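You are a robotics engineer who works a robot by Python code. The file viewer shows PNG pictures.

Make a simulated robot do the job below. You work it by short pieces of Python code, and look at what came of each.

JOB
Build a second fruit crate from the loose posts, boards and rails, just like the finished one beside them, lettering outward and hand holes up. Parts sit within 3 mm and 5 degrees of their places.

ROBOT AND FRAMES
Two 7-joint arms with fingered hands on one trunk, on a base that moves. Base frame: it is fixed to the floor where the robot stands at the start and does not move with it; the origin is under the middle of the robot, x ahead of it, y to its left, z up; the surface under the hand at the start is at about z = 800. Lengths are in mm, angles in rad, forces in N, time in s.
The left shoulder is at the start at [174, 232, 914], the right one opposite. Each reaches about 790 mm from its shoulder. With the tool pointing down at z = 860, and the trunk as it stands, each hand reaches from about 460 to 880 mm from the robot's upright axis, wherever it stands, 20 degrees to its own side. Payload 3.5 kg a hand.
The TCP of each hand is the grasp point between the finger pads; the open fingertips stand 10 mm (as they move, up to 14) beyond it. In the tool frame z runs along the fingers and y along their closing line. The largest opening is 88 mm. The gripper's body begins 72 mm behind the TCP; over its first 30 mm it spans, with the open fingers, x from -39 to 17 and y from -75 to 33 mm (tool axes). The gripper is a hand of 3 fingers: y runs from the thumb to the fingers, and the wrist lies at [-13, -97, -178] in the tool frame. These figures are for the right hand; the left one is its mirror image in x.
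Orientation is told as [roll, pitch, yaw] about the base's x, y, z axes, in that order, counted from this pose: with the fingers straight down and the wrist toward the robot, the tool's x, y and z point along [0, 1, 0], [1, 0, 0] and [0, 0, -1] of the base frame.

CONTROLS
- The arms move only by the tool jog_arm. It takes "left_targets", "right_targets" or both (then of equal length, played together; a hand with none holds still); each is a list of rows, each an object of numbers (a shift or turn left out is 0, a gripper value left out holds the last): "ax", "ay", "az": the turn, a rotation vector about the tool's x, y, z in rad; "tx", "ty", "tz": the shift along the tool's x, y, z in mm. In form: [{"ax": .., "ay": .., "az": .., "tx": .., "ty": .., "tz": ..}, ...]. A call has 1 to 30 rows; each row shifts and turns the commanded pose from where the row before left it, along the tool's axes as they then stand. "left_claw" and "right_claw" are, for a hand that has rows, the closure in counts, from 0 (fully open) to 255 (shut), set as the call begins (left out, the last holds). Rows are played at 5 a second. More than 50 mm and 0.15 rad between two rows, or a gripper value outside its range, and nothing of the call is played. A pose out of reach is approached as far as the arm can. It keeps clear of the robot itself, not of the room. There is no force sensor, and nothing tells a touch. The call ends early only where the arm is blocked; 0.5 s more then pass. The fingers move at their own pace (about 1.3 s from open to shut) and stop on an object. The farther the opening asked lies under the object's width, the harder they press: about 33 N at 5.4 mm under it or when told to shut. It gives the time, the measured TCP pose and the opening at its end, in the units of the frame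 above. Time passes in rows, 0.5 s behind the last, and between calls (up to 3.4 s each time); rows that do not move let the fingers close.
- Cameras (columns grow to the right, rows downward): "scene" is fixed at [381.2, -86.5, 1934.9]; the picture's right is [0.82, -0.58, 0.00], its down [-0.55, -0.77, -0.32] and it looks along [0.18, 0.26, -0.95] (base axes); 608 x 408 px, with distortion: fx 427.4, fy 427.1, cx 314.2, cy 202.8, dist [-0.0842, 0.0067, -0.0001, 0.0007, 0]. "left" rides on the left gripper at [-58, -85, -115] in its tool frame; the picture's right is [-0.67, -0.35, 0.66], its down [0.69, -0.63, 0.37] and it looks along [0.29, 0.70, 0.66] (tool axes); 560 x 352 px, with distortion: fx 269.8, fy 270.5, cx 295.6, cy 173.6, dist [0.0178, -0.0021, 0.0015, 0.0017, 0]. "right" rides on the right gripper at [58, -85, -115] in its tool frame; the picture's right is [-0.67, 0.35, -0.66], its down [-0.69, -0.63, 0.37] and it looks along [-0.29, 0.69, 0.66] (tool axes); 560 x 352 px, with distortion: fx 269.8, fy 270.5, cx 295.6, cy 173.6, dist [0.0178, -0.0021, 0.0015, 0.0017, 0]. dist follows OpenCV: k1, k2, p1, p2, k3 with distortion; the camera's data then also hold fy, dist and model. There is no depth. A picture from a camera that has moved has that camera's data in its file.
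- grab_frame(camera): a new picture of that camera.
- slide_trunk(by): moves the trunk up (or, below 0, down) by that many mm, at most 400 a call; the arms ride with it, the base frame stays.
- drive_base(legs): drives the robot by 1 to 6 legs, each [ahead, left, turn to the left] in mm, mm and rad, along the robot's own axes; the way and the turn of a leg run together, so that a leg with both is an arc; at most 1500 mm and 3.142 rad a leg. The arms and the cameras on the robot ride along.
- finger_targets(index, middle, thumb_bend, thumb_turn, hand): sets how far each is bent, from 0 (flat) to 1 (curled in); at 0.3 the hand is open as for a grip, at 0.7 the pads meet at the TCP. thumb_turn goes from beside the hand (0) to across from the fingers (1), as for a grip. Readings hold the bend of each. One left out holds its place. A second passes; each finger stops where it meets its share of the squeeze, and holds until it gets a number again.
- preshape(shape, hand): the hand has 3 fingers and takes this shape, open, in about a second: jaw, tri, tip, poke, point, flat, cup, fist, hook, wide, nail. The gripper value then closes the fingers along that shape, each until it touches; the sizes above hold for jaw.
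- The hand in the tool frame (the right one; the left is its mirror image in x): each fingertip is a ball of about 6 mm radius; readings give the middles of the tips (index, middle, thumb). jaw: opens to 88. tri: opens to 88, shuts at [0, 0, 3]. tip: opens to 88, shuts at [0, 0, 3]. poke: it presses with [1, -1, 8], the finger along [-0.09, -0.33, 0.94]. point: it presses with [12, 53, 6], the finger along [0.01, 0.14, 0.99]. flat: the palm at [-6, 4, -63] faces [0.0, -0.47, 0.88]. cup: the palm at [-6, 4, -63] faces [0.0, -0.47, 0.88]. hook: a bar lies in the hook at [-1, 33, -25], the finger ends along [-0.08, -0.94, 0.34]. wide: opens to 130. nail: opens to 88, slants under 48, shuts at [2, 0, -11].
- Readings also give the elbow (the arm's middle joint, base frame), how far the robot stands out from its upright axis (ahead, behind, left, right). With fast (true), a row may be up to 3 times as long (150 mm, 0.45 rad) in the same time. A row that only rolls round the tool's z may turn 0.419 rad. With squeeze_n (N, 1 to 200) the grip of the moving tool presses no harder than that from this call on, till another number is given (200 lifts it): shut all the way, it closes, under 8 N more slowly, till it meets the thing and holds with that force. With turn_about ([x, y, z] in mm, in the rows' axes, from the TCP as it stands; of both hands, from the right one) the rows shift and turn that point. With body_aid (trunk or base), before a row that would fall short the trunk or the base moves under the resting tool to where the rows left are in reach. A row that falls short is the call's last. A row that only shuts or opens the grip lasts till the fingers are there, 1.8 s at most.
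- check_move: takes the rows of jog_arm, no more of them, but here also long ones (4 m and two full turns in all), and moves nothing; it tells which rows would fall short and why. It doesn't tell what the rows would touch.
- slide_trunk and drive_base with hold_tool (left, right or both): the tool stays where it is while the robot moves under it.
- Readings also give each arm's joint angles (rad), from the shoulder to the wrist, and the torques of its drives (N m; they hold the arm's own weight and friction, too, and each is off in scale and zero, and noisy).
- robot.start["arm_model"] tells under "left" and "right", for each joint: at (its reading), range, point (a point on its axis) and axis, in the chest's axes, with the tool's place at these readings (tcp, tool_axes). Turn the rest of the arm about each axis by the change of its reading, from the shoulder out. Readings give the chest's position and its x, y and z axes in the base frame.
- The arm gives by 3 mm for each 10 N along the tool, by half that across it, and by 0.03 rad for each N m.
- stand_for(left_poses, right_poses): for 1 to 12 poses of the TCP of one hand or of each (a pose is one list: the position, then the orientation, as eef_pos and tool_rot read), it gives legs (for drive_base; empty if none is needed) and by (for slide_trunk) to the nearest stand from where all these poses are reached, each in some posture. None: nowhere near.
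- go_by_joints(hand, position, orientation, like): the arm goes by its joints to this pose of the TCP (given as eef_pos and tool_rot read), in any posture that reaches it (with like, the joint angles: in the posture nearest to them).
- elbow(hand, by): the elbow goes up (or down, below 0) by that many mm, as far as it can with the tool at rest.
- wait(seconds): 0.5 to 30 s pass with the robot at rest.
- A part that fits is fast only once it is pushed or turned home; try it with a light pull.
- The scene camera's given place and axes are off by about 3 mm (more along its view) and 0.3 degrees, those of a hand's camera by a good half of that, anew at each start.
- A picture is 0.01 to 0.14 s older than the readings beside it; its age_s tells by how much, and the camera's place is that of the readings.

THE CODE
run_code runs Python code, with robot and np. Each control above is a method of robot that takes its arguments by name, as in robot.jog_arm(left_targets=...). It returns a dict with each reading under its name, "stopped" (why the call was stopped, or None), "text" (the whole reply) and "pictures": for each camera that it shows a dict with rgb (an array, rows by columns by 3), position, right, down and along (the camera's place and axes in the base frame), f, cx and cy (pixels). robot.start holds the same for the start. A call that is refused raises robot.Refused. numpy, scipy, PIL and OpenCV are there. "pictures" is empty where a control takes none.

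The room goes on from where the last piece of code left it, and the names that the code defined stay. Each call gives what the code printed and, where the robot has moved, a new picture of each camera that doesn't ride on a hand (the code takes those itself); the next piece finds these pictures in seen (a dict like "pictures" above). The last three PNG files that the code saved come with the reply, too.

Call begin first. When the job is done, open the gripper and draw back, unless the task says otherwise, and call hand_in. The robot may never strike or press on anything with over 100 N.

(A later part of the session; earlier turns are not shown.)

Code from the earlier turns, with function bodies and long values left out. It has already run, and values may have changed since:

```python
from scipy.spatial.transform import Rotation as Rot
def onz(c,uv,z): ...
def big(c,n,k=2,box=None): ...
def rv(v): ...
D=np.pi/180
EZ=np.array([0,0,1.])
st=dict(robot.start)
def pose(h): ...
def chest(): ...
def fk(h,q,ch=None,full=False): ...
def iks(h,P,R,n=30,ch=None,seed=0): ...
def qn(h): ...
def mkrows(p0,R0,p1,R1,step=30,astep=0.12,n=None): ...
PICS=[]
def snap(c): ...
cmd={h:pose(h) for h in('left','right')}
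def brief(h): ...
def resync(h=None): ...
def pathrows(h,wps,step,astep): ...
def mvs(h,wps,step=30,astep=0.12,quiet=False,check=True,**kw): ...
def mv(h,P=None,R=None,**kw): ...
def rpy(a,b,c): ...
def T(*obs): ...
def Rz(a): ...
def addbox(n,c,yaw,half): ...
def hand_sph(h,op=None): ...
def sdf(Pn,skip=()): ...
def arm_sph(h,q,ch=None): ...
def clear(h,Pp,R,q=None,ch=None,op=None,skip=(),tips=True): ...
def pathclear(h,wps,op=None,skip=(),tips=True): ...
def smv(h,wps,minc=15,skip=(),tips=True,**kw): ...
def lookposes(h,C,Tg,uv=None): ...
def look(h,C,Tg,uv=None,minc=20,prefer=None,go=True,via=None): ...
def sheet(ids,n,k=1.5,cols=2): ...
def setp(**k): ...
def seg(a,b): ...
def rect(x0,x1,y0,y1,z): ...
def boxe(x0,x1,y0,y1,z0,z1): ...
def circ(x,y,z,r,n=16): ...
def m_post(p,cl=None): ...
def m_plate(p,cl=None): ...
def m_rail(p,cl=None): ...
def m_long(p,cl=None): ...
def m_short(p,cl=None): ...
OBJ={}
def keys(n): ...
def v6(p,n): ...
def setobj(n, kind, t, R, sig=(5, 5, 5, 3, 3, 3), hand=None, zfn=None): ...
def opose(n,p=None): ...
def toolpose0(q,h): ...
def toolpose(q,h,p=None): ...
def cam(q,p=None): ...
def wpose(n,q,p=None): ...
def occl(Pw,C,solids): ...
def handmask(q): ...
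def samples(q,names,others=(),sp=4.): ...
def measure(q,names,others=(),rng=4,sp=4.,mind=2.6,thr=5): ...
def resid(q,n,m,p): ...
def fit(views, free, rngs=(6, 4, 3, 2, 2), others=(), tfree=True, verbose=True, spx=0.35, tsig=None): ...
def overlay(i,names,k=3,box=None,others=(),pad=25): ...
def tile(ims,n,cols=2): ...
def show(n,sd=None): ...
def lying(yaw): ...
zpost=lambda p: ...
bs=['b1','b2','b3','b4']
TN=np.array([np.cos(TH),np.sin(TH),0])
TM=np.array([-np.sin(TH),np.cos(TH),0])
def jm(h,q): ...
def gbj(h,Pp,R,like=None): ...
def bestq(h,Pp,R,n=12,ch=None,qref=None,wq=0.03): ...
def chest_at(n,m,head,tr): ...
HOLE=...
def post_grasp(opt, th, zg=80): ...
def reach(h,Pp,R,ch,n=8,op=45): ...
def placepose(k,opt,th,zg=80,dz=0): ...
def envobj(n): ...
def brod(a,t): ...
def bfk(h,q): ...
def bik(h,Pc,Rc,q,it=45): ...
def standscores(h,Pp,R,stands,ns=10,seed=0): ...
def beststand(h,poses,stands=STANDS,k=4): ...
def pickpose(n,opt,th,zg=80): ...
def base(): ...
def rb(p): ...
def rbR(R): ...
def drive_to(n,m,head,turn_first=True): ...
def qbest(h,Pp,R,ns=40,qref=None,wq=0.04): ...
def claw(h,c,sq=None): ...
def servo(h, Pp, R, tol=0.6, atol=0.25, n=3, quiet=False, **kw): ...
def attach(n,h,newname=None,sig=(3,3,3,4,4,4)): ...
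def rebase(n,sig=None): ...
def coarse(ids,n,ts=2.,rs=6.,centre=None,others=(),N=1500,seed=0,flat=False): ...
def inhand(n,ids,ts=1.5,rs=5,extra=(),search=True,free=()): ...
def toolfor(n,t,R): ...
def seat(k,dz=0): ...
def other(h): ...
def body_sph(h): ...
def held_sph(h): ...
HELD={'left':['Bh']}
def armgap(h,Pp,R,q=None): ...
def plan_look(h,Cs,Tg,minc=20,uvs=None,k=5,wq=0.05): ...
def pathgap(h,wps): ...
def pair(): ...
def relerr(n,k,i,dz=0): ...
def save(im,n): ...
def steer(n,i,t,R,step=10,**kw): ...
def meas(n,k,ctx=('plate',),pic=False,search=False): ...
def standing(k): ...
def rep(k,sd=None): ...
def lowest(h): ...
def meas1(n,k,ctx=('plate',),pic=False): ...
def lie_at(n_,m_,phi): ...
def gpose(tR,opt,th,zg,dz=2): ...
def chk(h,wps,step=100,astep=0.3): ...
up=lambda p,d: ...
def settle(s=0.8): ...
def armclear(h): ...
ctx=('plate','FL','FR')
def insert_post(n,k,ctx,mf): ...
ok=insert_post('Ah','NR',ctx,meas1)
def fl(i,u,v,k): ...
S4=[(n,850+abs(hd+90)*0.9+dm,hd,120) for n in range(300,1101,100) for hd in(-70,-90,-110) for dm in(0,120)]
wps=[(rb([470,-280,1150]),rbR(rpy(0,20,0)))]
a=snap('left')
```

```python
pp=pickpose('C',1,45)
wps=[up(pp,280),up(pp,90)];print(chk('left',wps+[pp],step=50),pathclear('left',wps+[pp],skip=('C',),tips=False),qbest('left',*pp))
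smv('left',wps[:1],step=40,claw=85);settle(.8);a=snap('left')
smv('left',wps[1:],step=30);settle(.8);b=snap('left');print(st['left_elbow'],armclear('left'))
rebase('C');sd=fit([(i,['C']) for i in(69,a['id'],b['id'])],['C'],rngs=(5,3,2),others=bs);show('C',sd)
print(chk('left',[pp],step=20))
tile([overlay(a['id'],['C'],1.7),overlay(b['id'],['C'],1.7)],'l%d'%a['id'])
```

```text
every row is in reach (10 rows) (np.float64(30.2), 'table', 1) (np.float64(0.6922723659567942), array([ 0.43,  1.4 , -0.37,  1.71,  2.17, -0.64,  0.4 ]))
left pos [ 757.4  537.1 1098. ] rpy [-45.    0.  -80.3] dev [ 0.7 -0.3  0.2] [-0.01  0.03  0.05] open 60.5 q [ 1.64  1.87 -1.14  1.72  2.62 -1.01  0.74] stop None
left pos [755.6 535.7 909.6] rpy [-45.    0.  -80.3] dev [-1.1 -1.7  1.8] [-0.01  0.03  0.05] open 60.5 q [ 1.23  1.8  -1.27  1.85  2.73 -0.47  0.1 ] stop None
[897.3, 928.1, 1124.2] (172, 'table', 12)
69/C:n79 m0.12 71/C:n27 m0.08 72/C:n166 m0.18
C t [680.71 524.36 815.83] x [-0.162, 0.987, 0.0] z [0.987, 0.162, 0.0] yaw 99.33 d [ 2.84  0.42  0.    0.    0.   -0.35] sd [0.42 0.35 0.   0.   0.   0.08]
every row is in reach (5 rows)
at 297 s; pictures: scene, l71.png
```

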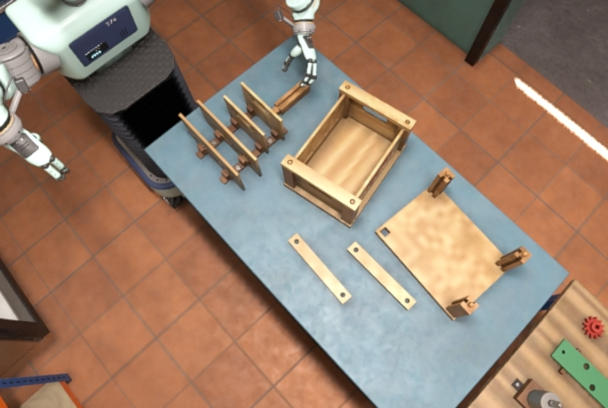

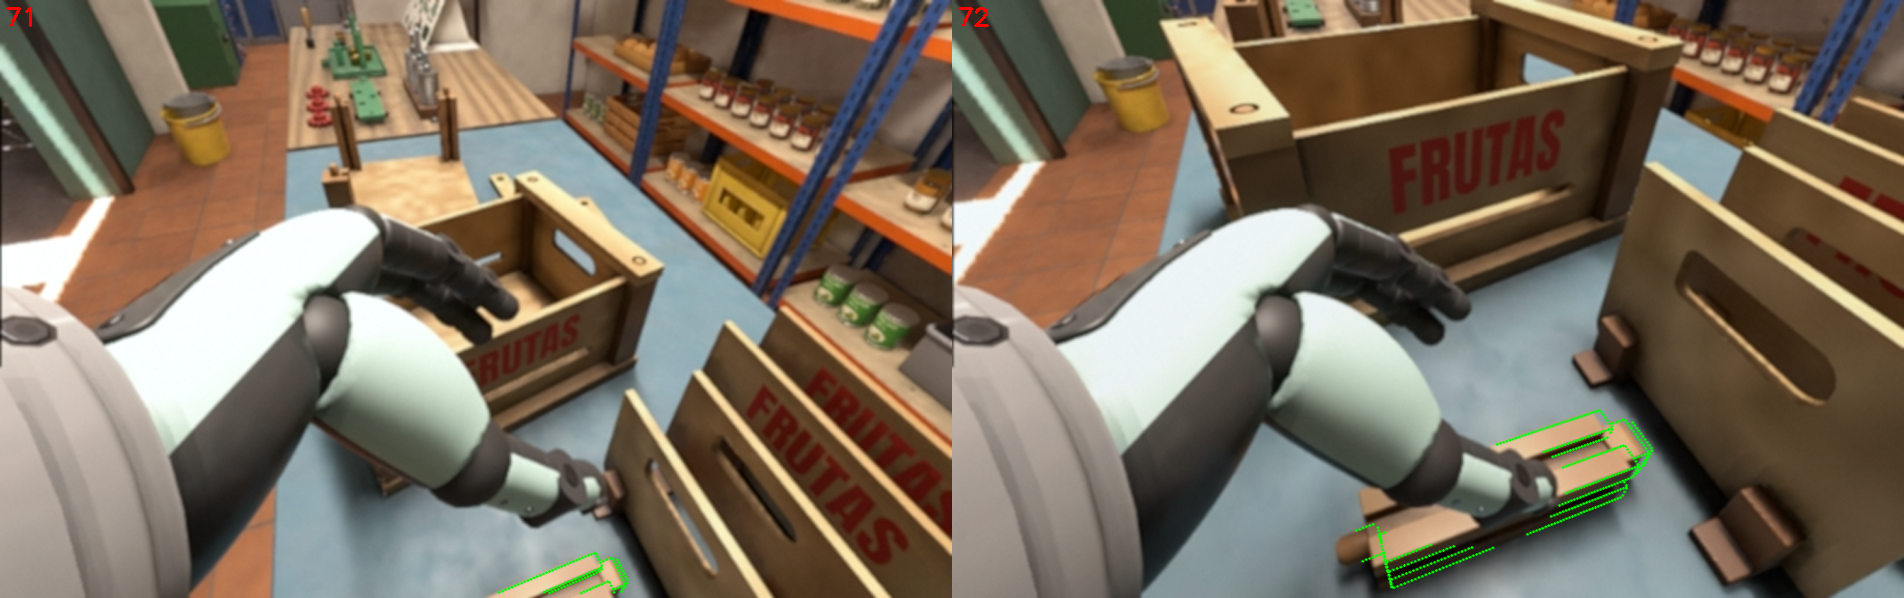

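```python
pp=pickpose('C',1,45)
mv('left',*up(pp,35),step=20);settle(.5);servo('left',*up(pp,35),tol=1)
mv('left',cmd['left'][0]-EZ*35,step=10);settle(.5);print(armclear('left'),pose('left')[0]-pp[0])
claw('left',255,25);settle(.5)
attach('C','left');HELD['left']=['Ch'];show('Ch')
mv('left',cmd['left'][0]+EZ*24+TN*4,step=8);mv('left',cmd['left'][0]+EZ*110+TN*20,step=20);settle(.5)
a=snap('left');inhand('Ch',[a['id']]);print(st['left_fingertips'],st['left_opening'])
save(overlay(a['id'],['Ch'],2),'l%d'%a['id'])
```

```text
left pos [760.4 538.3 854.2] rpy [-45.    0.  -80.8] dev [0.7 1.  1.4] [ 0.   -0.02 -0.12] open 60.5 q [ 1.06  1.72 -1.21  1.78  2.86 -0.41 -0.15] stop None
servo err [ 0.1  0.1 -0.7] [ 0.07 -0.07 -0.18]
left pos [760.  537.5 816.3] rpy [-44.9   0.1 -80.8] dev [ 1.4 -0.8 -0.1] [ 0.14 -0.13 -0.02] open 60.4 q [ 0.77  1.61 -0.93  1.74  2.71 -0.41 -0.1 ] stop None
(79, 'table', 12) [ 0.05  0.67 -1.33]
left opening 23.9 [[-4.8, 16.1, 3.3], [8.8, 16.9, 3.1], [-0.8, -21.2, 2.1]] [0.61, 0.61, 0.56, 1.0] None
Ch t [-54.9    1.37  57.83] x [-0.001, -1.0, 0.003] z [0.705, -0.003, -0.709] yaw -90.08 d [0. 0. 0. 0. 0. 0.] 
left pos [764.7 539.5 839.8] rpy [-45.1   0.2 -80.7] dev [ 2.1  0.6 -0.6] [0.28 0.07 0.1 ] open 22.4 q [ 0.71  1.63 -0.81  1.74  2.62 -0.47  0.04] stop None
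left pos [782.5 540.6 950.6] rpy [-45.1   0.1 -80.6] dev [ 0.1 -1.1  0.2] [0.17 0.05 0.21] open 19.5 q [ 0.69  1.8  -0.57  1.74  2.69 -0.7   0.28] stop None
73/Ch:n117 m0.26
Ch t [-63.67   9.27  48.76] x [-0.009, -0.994, 0.11] z [0.796, -0.074, -0.601] yaw -90.54 d [-0.67 -0.76 -0.57 -0.14 -0.35  0.68] sd [0.19 0.66 1.16 0.36 0.91 0.59]
[[-3.5, 13.4, 3.0], [8.5, 13.4, 3.0], [0.5, -18.9, 2.2]] 19.5
at 310 s; pictures: scene, l73.png
```

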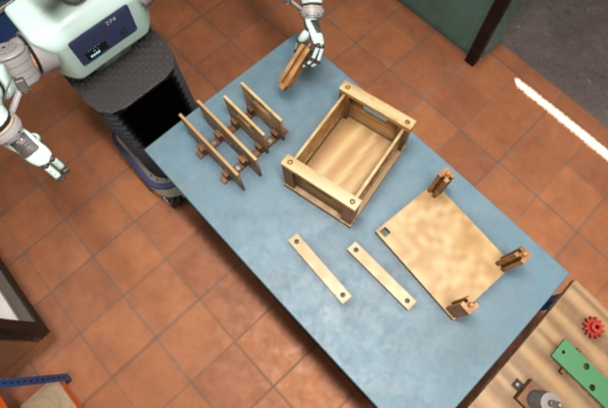

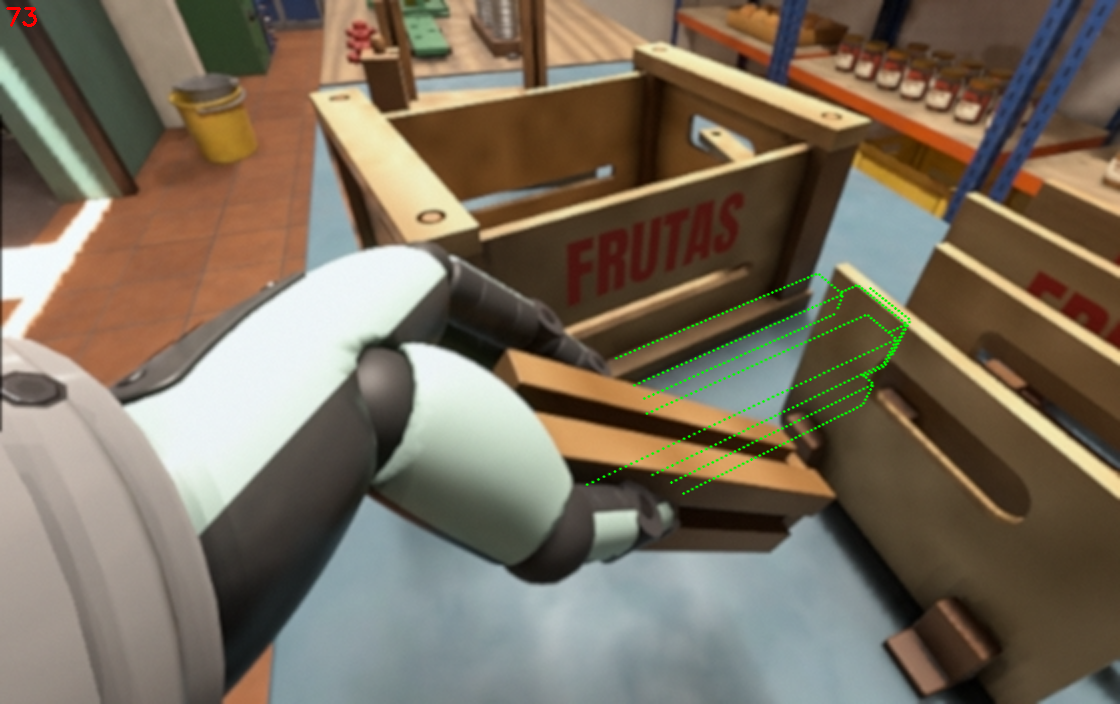

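```python
g,G=post_grasp(1,78);setobj('Ch','post',-G.T@g+[0,-2,0],G.T,(3,3,3,4,4,4),hand='left')
coarse([73],'Ch',2,7,N=4000);inhand('Ch',[73],rs=3)
p,R=cmd['left'];R1=rv(R[:,1]*0)@R;t,Ri=opose('Ch');zp=R@Ri[:,2];R1=Rot.align_vectors([EZ],[zp])[0].as_matrix()@R
smv('left',[(p+EZ*60,R1),(p+EZ*170,R1)],step=25,astep=0.1);settle(1)
a=snap('left');inhand('Ch',[a['id']],rs=4);print(st['left_fingertips'],st['left_opening'],lowest('left'))
save(overlay(a['id'],['Ch'],4,(220,140,480,320)),'l%d'%a['id'])
pl=toolfor('Ch',*seat('NL',10));print(clear('left',*pl,op=30),beststand('left',[pl,up(pl,150)],k=12))
```

```text
73/Ch:n221 m0.15
Ch t [-11.81  -3.21  75.54] x [-0.002, -1.0, 0.025] z [0.155, -0.025, -0.988] yaw -90.10 d [-0.17 -0.55 -1.44 -0.05  0.14  0.05] sd [0.13 0.24 0.67 0.3  0.29 0.18]
left pos [ 782.6  542.5 1119.6] rpy [  8.8   1.4 -80.1] dev [ 0.2  0.8 -0.8] [-0.05  0.16  0.02] open 19.5 q [ 1.68  1.53 -0.74  1.74  2.11 -2.09  1.29] stop None
74/Ch:n163 m0.12
Ch t [-8.23 -3.29 76.68] x [0.021, -0.999, 0.024] z [0.11, -0.021, -0.994] yaw -88.78 d [-0.03  0.3   1.26 -0.11  0.11  0.02] sd [0.15 0.25 0.7  0.32 0.28 0.18]
[[-3.5, 13.4, 3.0], [8.5, 13.4, 3.0], [0.5, -18.9, 2.2]] 19.5 1021
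(np.float64(25.3), 'crate', 7) [(0.62, (122.0, -650, -20)), (0.61, (122.0, -550, -20)), (0.61, (122.0, -450, -20)), (0.6, (2.0, -350, -20)), (0.55, (140.0, -550, 0)), (0.5, (140.0, -650, 0)), (0.49, (140.0, -450, 0)), (0.46, (2.0, -450, -20)), (0.39, (140.0, -150, 0)), (0.37, (2.0, -250, -20)), (0.35, (122.0, -250, -20)), (0.32, (122.0, -150, -20))]
at 315 s; pictures: scene, l74.png
```

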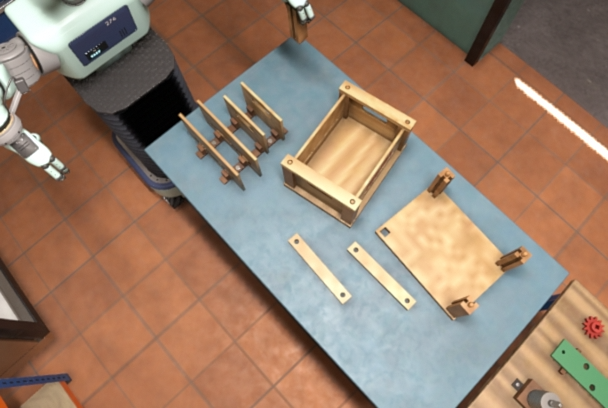

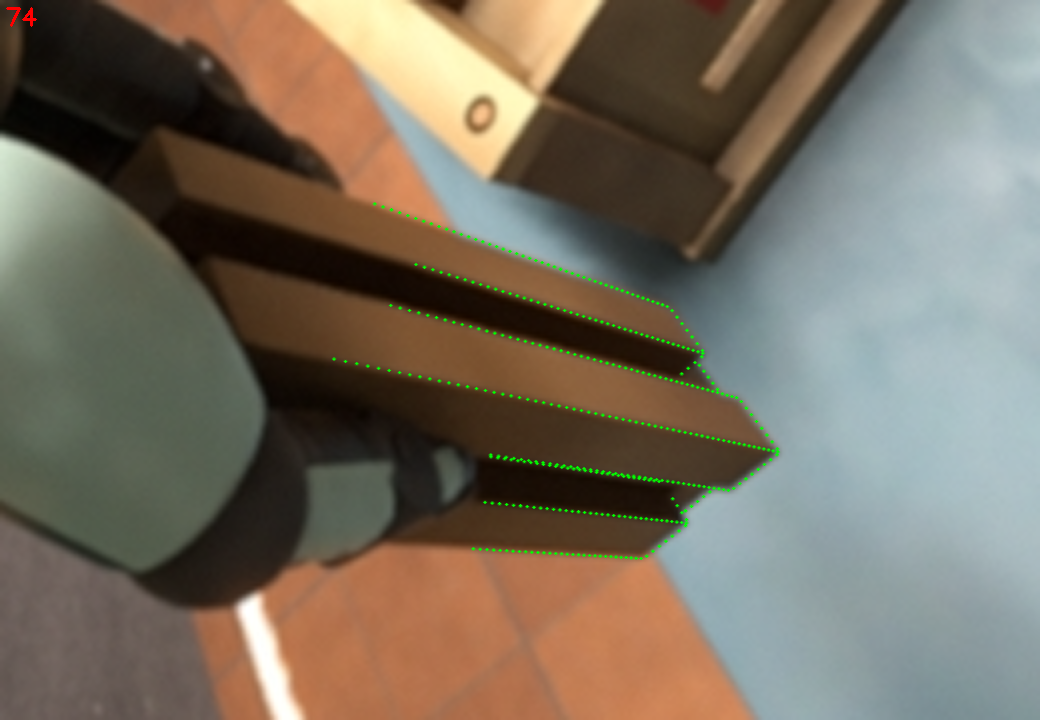

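```python
drive_to(320,1020,0,turn_first=False);drive_to(60,1020,0)
a=snap('left');inhand('Ch',[a['id']],rs=2,ts=1)
drive_to(60,-420,0);drive_to(80,-420,-20)
a=snap('left');inhand('Ch',[a['id']],rs=2,ts=1);print(st['left_opening'],pose('left')[0],pose('right')[0])
pl=toolfor('Ch',*seat('NL',50));wps=[(pl[0]+[-40,-30,170],pl[1]),pl]
print(chk('left',wps+[up(pl,-52)],step=50),pathclear('left',wps),qbest('left',*up(pl,-50)),qn('left'))
```

```text
base n,m,head 328.3 1021.8 -0.6 chest [226.5, 1064.2, 1061.2] out [588.0, 264.0, 556.0, 527.0]
base n,m,head 59.9 1019.8 0.4 chest [-38.0, 1024.1, 1060.8] out [588.0, 259.0, 556.0, 527.0]
75/Ch:n147 m0.20
Ch t [-7.03 -2.56 78.18] x [0.031, -0.999, 0.022] z [0.098, -0.019, -0.995] yaw -88.23 d [-0.13  0.09  1.42  0.71 -0.62  0.39] sd [0.25 0.33 0.91 0.43 0.38 0.24]
base n,m,head 75.6 -415.7 0.8 chest [181.4, -392.8, 1062.6] out [588.0, 259.0, 556.0, 527.0]
base n,m,head 77.4 -418.0 -19.3 chest [185.7, -413.7, 1062.1] out [588.0, 247.0, 556.0, 527.0]
76/Ch:n176 m0.12
Ch t [-4.78 -1.17 77.24] x [0.033, -0.998, 0.047] z [0.071, -0.045, -0.996] yaw -88.09 d [-0.56 -0.86 -2.14 -0.03 -0.05 -0.03] sd [0.16 0.25 0.69 0.31 0.26 0.2 ]
18.9 [ 738.1 -158.3 1118.4] [ 542.5 -765.2 1147.7]
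left hand would fall short: row 7 (row 7: joint 1, 3, 7 at its end (1 is at the shoulder); short by 5.0 mm and 0.035 rad; another posture of the arm reaches the last pose; with body_aid the robot looks for a place from which the rows are in reach) (13 rows) (np.float64(35.5), 'crate', 7) (np.float64(0.5826240284973239), array([ 1.91,  0.18,  1.9 ,  1.58, -1.65, -1.24,  0.93])) [ 1.68  1.53 -0.74  1.74  2.11 -2.09  1.29]
at 336 s; pictures: scene
```

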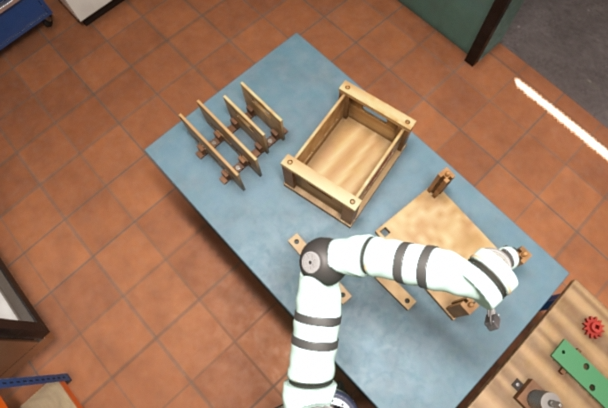

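```python
def postures(h,Pp,R,n=80,k=8):
    sc,q=standscores(h,Pp,R,[chest()]*n,1);out=[]
    for i in np.argsort(-sc):
        if sc[i]>0.05 and all(np.abs(q[i]-o).max()>0.7 for o in out):
            out.append(q[i]);print(round(sc[i],2),q[i],'elbow',fk(h,q[i],None,True)[2][3].round(0),'dist',np.abs(q[i]-qn(h)).sum().round(1))
        if len(out)>=k:break
    return out
Q=postures('left',*up(pl,-50));print();Q1=postures('left',*wps[0])
```

```text
0.58 [ 1.91  0.18  1.9   1.58 -1.65 -1.24  0.93] elbow [ 576. -292. 1085.] dist 9.4
0.47 [ 1.95  1.65 -1.95  1.58 -2.39  1.99 -1.68] elbow [ 452.   42. 1157.] dist 13.3
0.39 [ 1.29  0.23  1.11  1.57 -0.55 -2.18  1.29] elbow [ 555. -222.  923.] dist 6.5
0.35 [ 2.15  0.32  2.22  1.57  0.48  0.94 -2.58] elbow [ 569. -274. 1161.] dist 13.4
0.23 [ 1.94  1.65 -1.93  1.58  2.06 -1.99  2.77] elbow [ 452.   43. 1156.] dist 3.4
0.21 [-0.76  2.35  0.55  1.42 -1.95  1.69 -1.59] elbow [ 455.    0. 1192.] dist 15.6
0.2 [1.18 0.29 0.97 1.57 1.04 2.41 2.8 ] elbow [ 545. -194.  904.] dist 10.7
0.19 [-0.73  2.38  0.48  1.42  2.24 -1.65  2.55] elbow [ 457.   -6. 1197.] dist 6.6

0.69 [ 1.89  0.29  1.15  1.52 -1.14 -2.16  1.02] elbow [ 582. -266. 1109.] dist 7.2
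0.49 [1.81 0.34 1.04 1.52 0.48 2.33 2.51] elbow [ 587. -248. 1089.] dist 10.6
0.3 [ 2.62  0.31  2.05  1.52 -0.04  1.36 -2.7 ] elbow [ 489. -289. 1288.] dist 14.8
0.15 [-0.07  2.42  0.31  1.37 -2.21  2.37 -2.21] elbow [ 396.  -14. 1266.] dist 16.4
0.09 [-0.04  2.47  0.21  1.37  2.71 -2.27  2.62] elbow [ 393.  -25. 1276.] dist 6.1
at 336 s; pictures: none, as the robot has not moved
```

```python
p,R=cmd['left']
for wps in ([([740,-80,1040],Rz(-50*D)@pl[1]),([715,10,1000],Rz(-15*D)@pl[1]),pl],[([740,-80,1000],Rz(-50*D)@pl[1]),pl]):
    print(chk('left',wps+[up(pl,-52)],step=30,astep=0.15),pathclear('left',wps))
```

```text
every row is in reach (17 rows) (np.float64(35.5), 'crate', 7)
every row is in reach (15 rows) (np.float64(35.5), 'crate', 7)
at 336 s; pictures: scene
```

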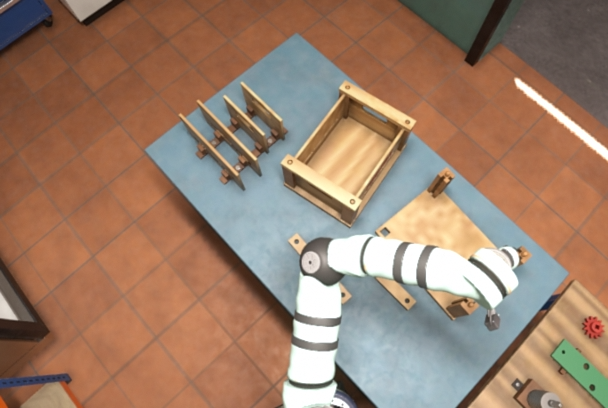

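```python
wps=[([740,-80,1040],Rz(-50*D)@pl[1]),([715,10,1000],Rz(-15*D)@pl[1]),pl]
smv('left',wps,step=25,astep=0.1);settle(1);print(st['left_elbow'],armclear('left'))
ctx=('plate','r2','FL')
a=snap('left');inhand('Ch',[a['id']],extra=list(ctx),rs=3);relerr('Ch','NL',a['id'])
save(overlay(a['id'],['Ch']+list(ctx),3),'l%d'%a['id'])
LK=plan_look('right',[[540,-110,910],[560,-150,920],[600,-170,920],[520,-60,900],[500,-150,920]],HOLE['NL']+EZ*35)
```

```text
left pos [707.4  48.8 945.3] rpy [ 4.4  2.6 96. ] dev [0.3 1.6 0.2] [-0.09  0.31  0.34] open 14.7 q [ 1.61  1.7  -1.36  1.57  2.22 -2.38  2.92] stop None
[442.6, 57.0, 1140.6] (151, 'crate', 10)
77/Ch:n144 m0.11 77/plate:n98 m0.15 77/r2:n40 m0.05
Ch t [ 7.55 -8.73 77.21] x [0.081, -0.996, -0.039] z [-0.055, 0.035, -0.998] yaw -85.37 d [ 0.36  0.12  0.64 -2.1   1.13 -0.56] sd [0.21 0.23 0.72 0.38 0.22 0.21]
tenon tip off [-12.78  -9.36  51.69] tilt/yaw [-5.54  6.86 -2.45]
0.08 [ 645. -110.  883.] [  1. -39.  37.] [ 1.91 -0.24 -1.56  1.09  0.37 -0.94  2.  ] [ 500. -150.  920.] (190, 130) (np.float64(36.8), 'r2') 101
0.07 [ 645. -110.  883.] [  1. -39.  37.] [ 1.81 -0.24 -1.46  1.09  0.32 -0.95  1.88] [ 500. -150.  920.] (190, 130) (np.float64(36.8), 'r2') 101
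0.07 [ 645. -110.  883.] [  1. -39.  37.] [ 1.93 -0.24 -1.59  1.09  0.39 -0.94  2.04] [ 500. -150.  920.] (190, 130) (np.float64(36.8), 'r2') 101
0.07 [ 647. -104.  907.] [-23. -37.  57.] [ 2.   -0.26 -1.57  1.06  0.42 -0.95  1.69] [ 500. -150.  920.] (190, 130) (np.float64(60.8), 'r2') 92
0.07 [ 647. -104.  907.] [-23. -37.  57.] [ 1.96 -0.26 -1.53  1.06  0.4  -0.95  1.65] [ 500. -150.  920.] (190, 130) (np.float64(60.8), 'r2') 92
at 342 s; pictures: scene, l77.png
```

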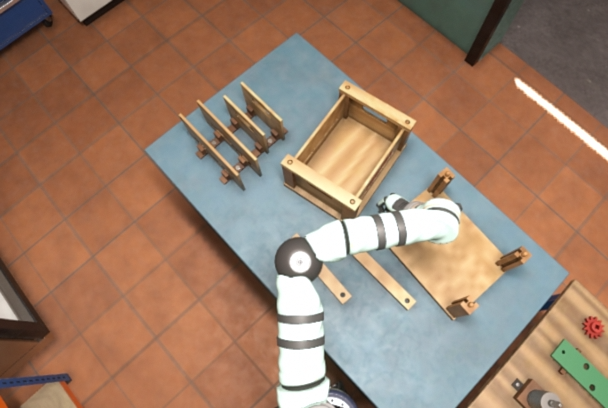

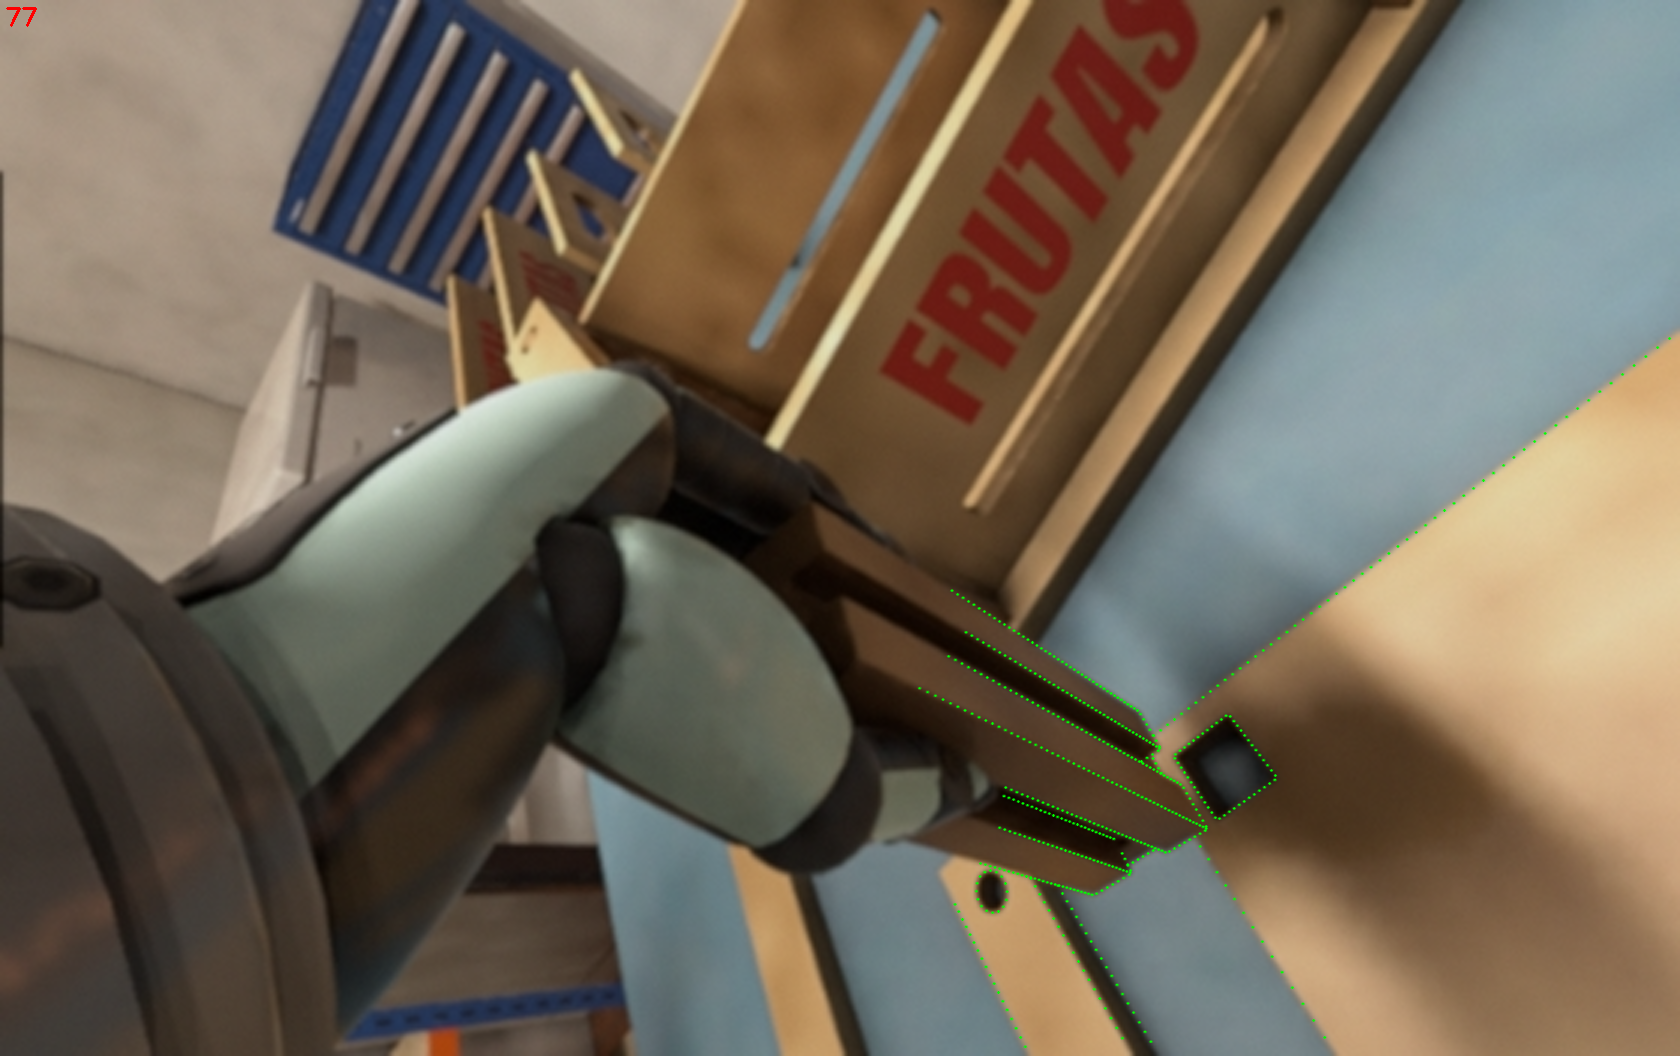

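```python
print(st['left_fingertips'])
def meas1(n,k,ctx=('plate',),pic=False,search=True):
    i=snap(OBJ[n]['hand'])['id'];rebase(n,(1.5,1.5,1.5,2,2,2))
    if search: coarse([i],n,0.7,1.5,N=600)
    sd=fit([(i,[n]+list(ctx))],[n],rngs=(3,2,2));e=relerr(n,k,i);print('  in hand',opose(n)[0],st[OBJ[n]['hand']+'_opening'])
    if pic: save(overlay(i,[n]+list(ctx),3),'s%d'%i)
    return i,e
steer('Ch',77,*seat('NL',30),step=12);settle(.5);brief('left')
i,e=meas1('Ch','NL',ctx)
steer('Ch',i,*seat('NL',20));settle(.5);brief('left')
i,e=meas1('Ch','NL',ctx,pic=True);print(st['left_fingertips'])
```

```text
[[-3.5, 11.9, 2.3], [11.9, 13.7, 4.8], [4.1, -18.1, 1.3]]
left pos [709.1  49.  926.2] rpy [-3.3 -2.  98. ] dev [0.7 1.1 1. ] [-0.12  0.09 -0.05] open 14.3 q [ 1.74  1.72 -1.6   1.7   2.03 -2.2   3.02] stop None
78/Ch:n158 m0.10 78/plate:n71 m0.05 78/r2:n35 m0.05
tenon tip off [ 0.77 -1.49 30.06] tilt/yaw [-0.67  0.22  1.83]
  in hand [ 6.45 -9.24 77.22] 14.3
left pos [707.3  47.2 914.8] rpy [-3.5 -2.3 96.5] dev [-0.2 -1.1 -0.5] [-0.42  0.14  0.33] open 14.0 q [ 1.71  1.73 -1.6   1.73  1.98 -2.15  3.  ] stop None
79/Ch:n191 m0.14 79/plate:n61 m0.11 79/r2:n34 m0.06
tenon tip off [ 9.48  0.29 18.49] tilt/yaw [ 0.62 -4.84  8.12]
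  in hand [-2.97 -9.44 78.63] 14.0
[[-6.7, 11.7, 3.0], [10.3, 11.1, 3.7], [-2.3, -18.2, 1.9]]
at 345 s; pictures: scene, s79.png
```

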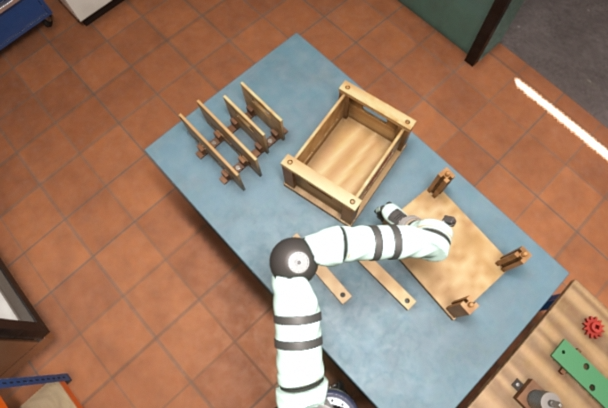

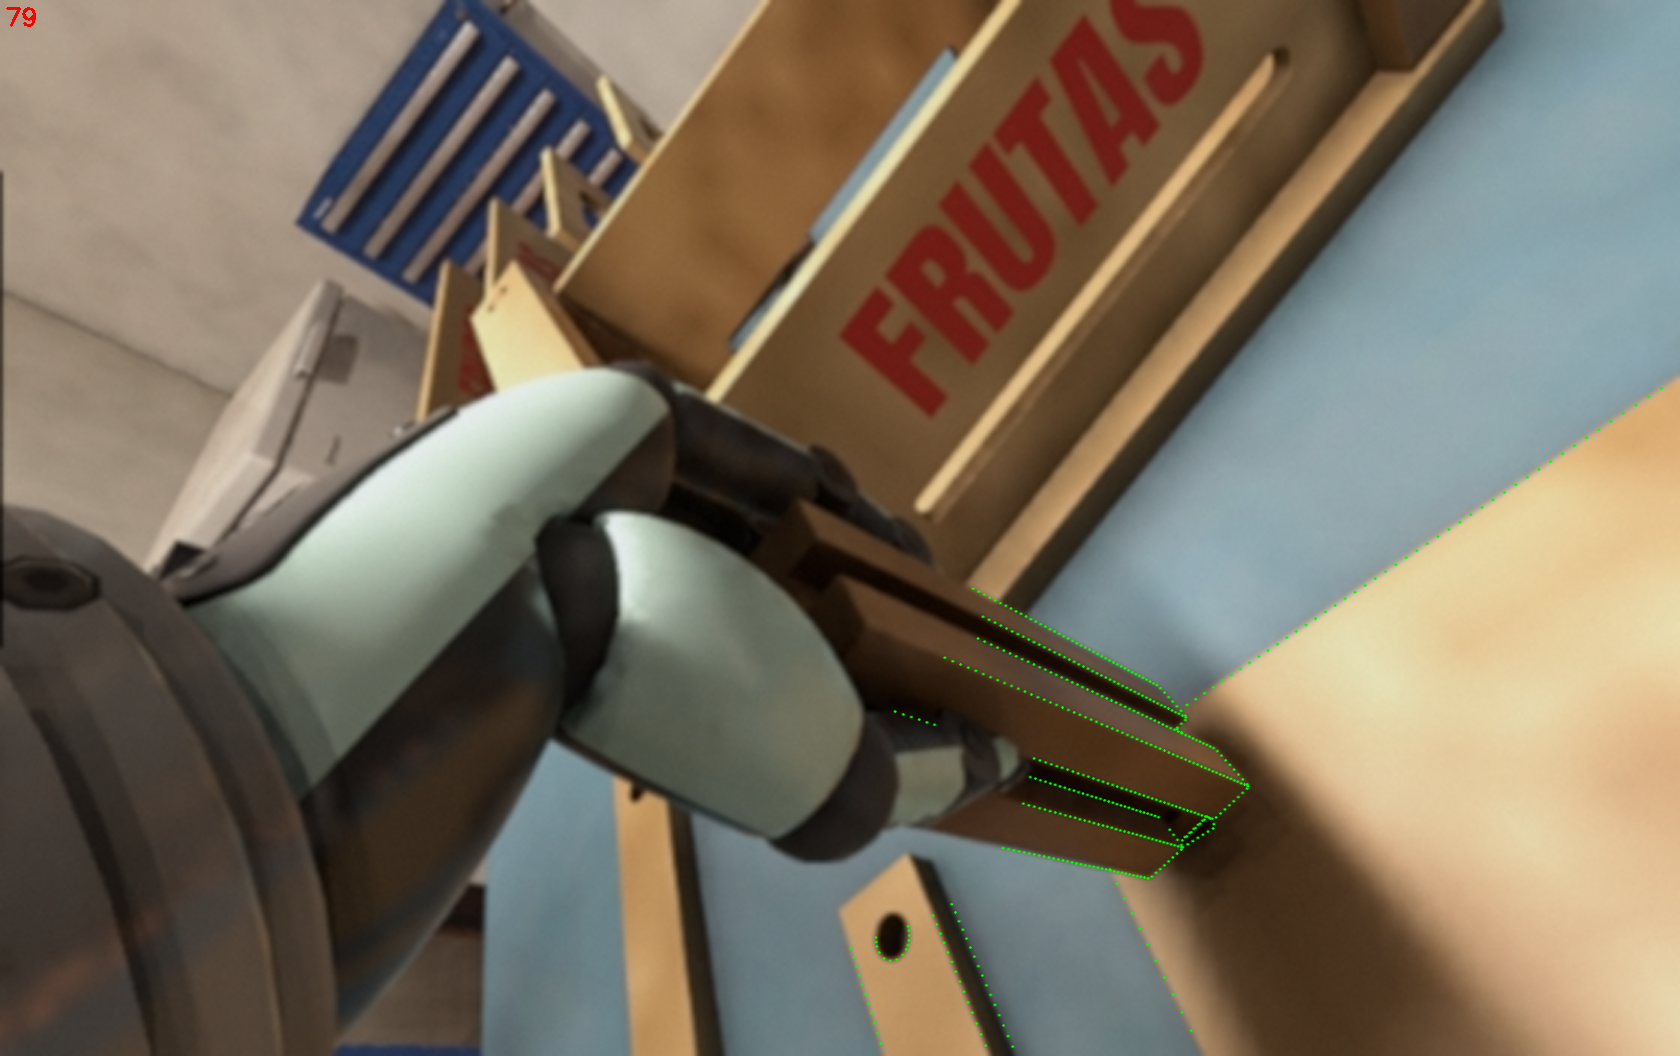

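```python
mv('left',cmd['left'][0]+EZ*8,quiet=True,squeeze_n=10,claw=255);settle(.8)
for t in range(3):
    i,e=meas1('Ch','NL',ctx);print(st['left_fingertips']);settle(.7)
save(overlay(i,['Ch']+list(ctx),2),'s%d'%i)
```

```text
80/Ch:n171 m0.12 80/plate:n64 m0.05 80/r2:n33 m0.04
tenon tip off [ 5.68 -0.63 26.08] tilt/yaw [ 0.59 -2.99  3.99]
  in hand [ 1.72 -9.71 78.53] 17.3
[[-5.2, 11.7, 2.8], [10.3, 13.3, 3.8], [0.2, -19.8, 1.8]]
81/Ch:n171 m0.13 81/plate:n67 m0.04 81/r2:n33 m0.05
tenon tip off [ 5.54 -0.07 25.84] tilt/yaw [ 1.   -2.85  4.23]
  in hand [ 1.79 -9.27 78.8 ] 16.8
[[-5.2, 11.7, 2.8], [10.3, 13.3, 3.8], [0.5, -19.0, 3.3]]
82/Ch:n171 m0.13 82/plate:n67 m0.05 82/r2:n33 m0.06
tenon tip off [ 5.5  -0.01 25.72] tilt/yaw [ 1.05 -2.82  4.26]
  in hand [ 1.81 -9.22 78.94] 16.8
[[-5.2, 11.7, 2.8], [10.3, 13.3, 3.8], [0.5, -19.0, 3.3]]
at 349 s; pictures: scene, s82.png
```

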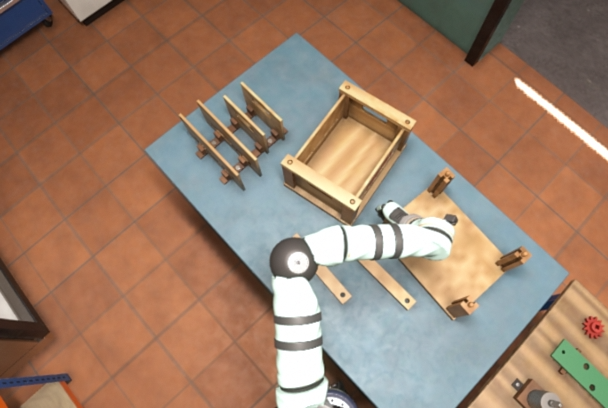

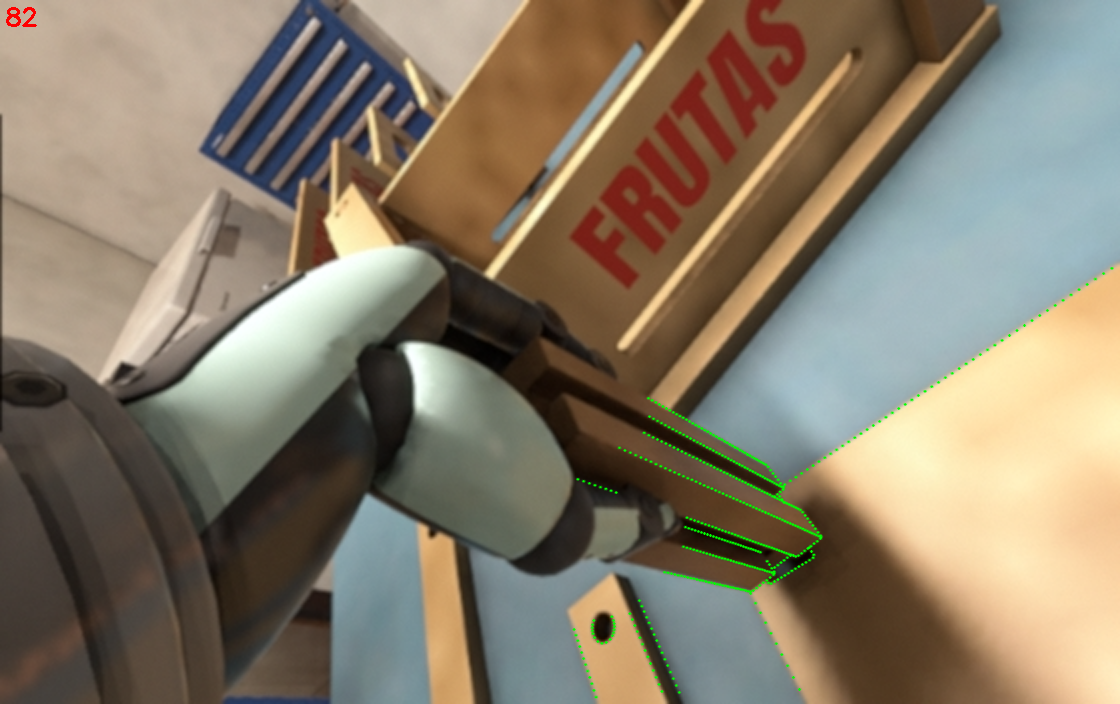

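```python
steer('Ch',i,*seat('NL',20));settle(.6);brief('left')
ok=insert_post('Ch','NL',ctx,meas1);print(ok);brief('left')
save(overlay(len(PICS)-1,['Ch']+list(ctx),2),'s%d'%len(PICS))
```

```text
left pos [707.2  49.6 918.6] rpy [-0.6 -2.1 92. ] dev [ 0.  -0.6  1.1] [0.16 0.17 0.18] open 16.8 q [ 1.7   1.74 -1.58  1.72  1.97 -2.13  2.88] stop None
83/Ch:n172 m0.11 83/plate:n72 m0.06 83/r2:n40 m0.05
tenon tip off [-0.15  0.49 21.19] tilt/yaw [ 0.16 -0.17 -0.18]
  in hand [ 1.66 -9.41 78.22] 16.8
84/Ch:n159 m0.11 84/plate:n64 m0.06 84/r2:n39 m0.06
tenon tip off [-0.25 -0.33  8.31] tilt/yaw [-0.    0.31 -0.12]
  in hand [ 1.76 -9.15 78.64] 16.8
left pos [707.7  49.2 895.7] rpy [-0.3 -1.6 92. ] dev [ 0.1 -0.8  1.2] [-0.15  0.27 -0.05] open 16.8 q [ 1.66  1.72 -1.59  1.71  1.93 -2.06  2.86] stop None
85/Ch:n150 m0.11 85/plate:n63 m0.05 85/r2:n36 m0.05
tenon tip off [-0.58  0.01 -0.04] tilt/yaw [ 0.25  0.31 -0.19]
  in hand [ 1.85 -8.78 78.28] 16.8
True
left pos [707.7  49.3 895.6] rpy [-0.3 -1.6 92. ] dev [ 0.1 -0.7  1.1] [-0.15  0.27 -0.05] open 16.8 q [ 1.66  1.72 -1.59  1.71  1.93 -2.06  2.86] stop None
at 353 s; pictures: scene, s86.png
```

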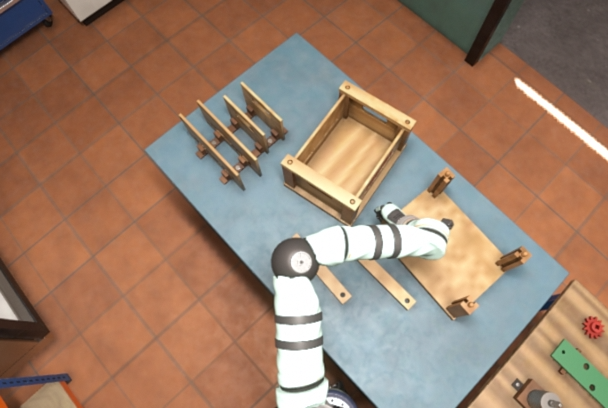

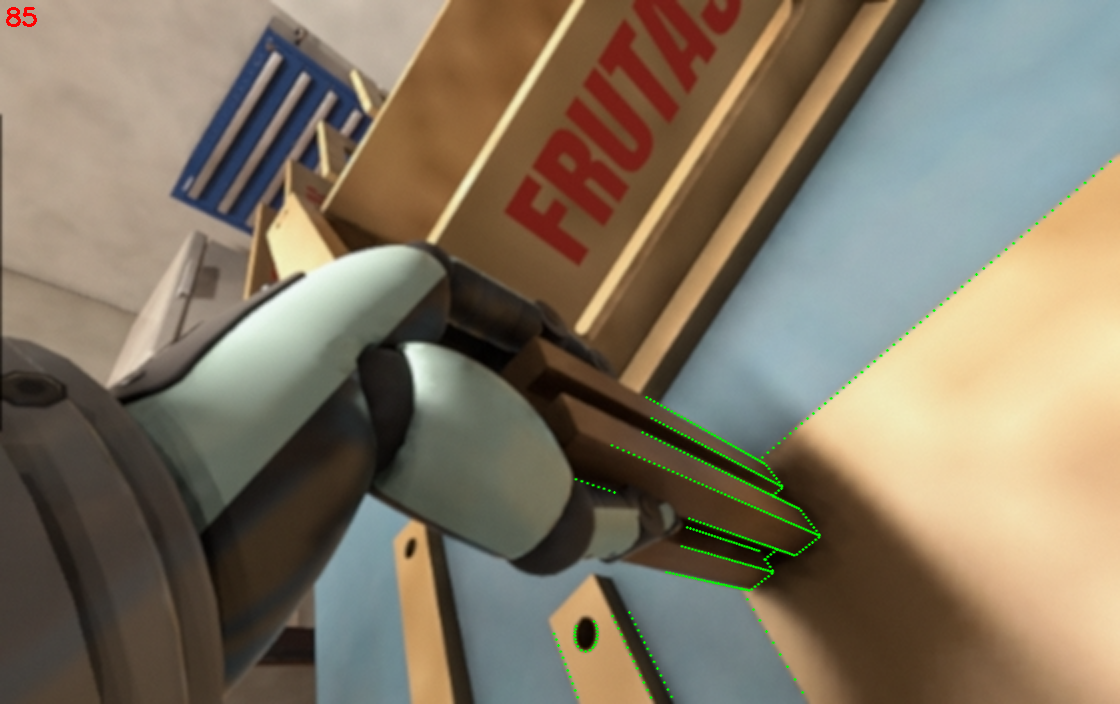

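```python
claw('left',140);settle(.5);claw('left',50);settle(.6);HELD['left']=[]
standing('NL');i=snap('left')['id'];fit([(i,['NL','plate','r2'])],['NL'],rngs=(3,2));rep('NL')
t,R=opose('NL');assert np.linalg.norm(t-HOLE['NL'])<2.5
p,R=cmd['left'];print(chk('left',[(p+EZ*75+[0,-5,0],None),(p+EZ*170+[20,-80,0],Rz(-50*D)@R)],step=20))
mv('left',p+EZ*75+[0,-5,0],step=15);settle(.6)
j=snap('left')['id'];fit([(j,['NL','plate','r2'])],['NL'],rngs=(3,2,2));rep('NL')
save(overlay(j,['NL','plate'],2),'s%d'%j)
```

```text
left opening 41.0 [[-4.8, 26.2, 2.6], [9.3, 25.2, 3.2], [0.4, -27.5, 2.6]] [0.52, 0.52, 0.51, 1.0] None
left opening 71.0 [[-5.0, 40.6, 2.9], [8.4, 41.4, 2.8], [0.3, -41.0, 3.2]] [0.38, 0.38, 0.38, 0.99] None
86/NL:n176 m0.11 86/plate:n63 m0.06 86/r2:n19 m0.08
NL base off [-0.16 -0.38  0.69] top off [-0.13 -0.17  0.69] rot [-0.1   0.01  0.07]
every row is in reach (11 rows)
left pos [708.7  45.2 972.2] rpy [-0.2 -1.5 92. ] dev [1.1 0.2 2.7] [-0.27  0.44  0.01] open 70.8 q [ 1.8   1.74 -1.53  1.68  2.13 -2.34  2.91] stop None
87/NL:n179 m0.13 87/plate:n57 m0.07 87/r2:n21 m0.07
NL base off [-0.09 -0.46  1.  ] top off [0.06 0.18 0.99] rot [-0.3   0.07  0.01]
at 359 s; pictures: scene, s87.png
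```

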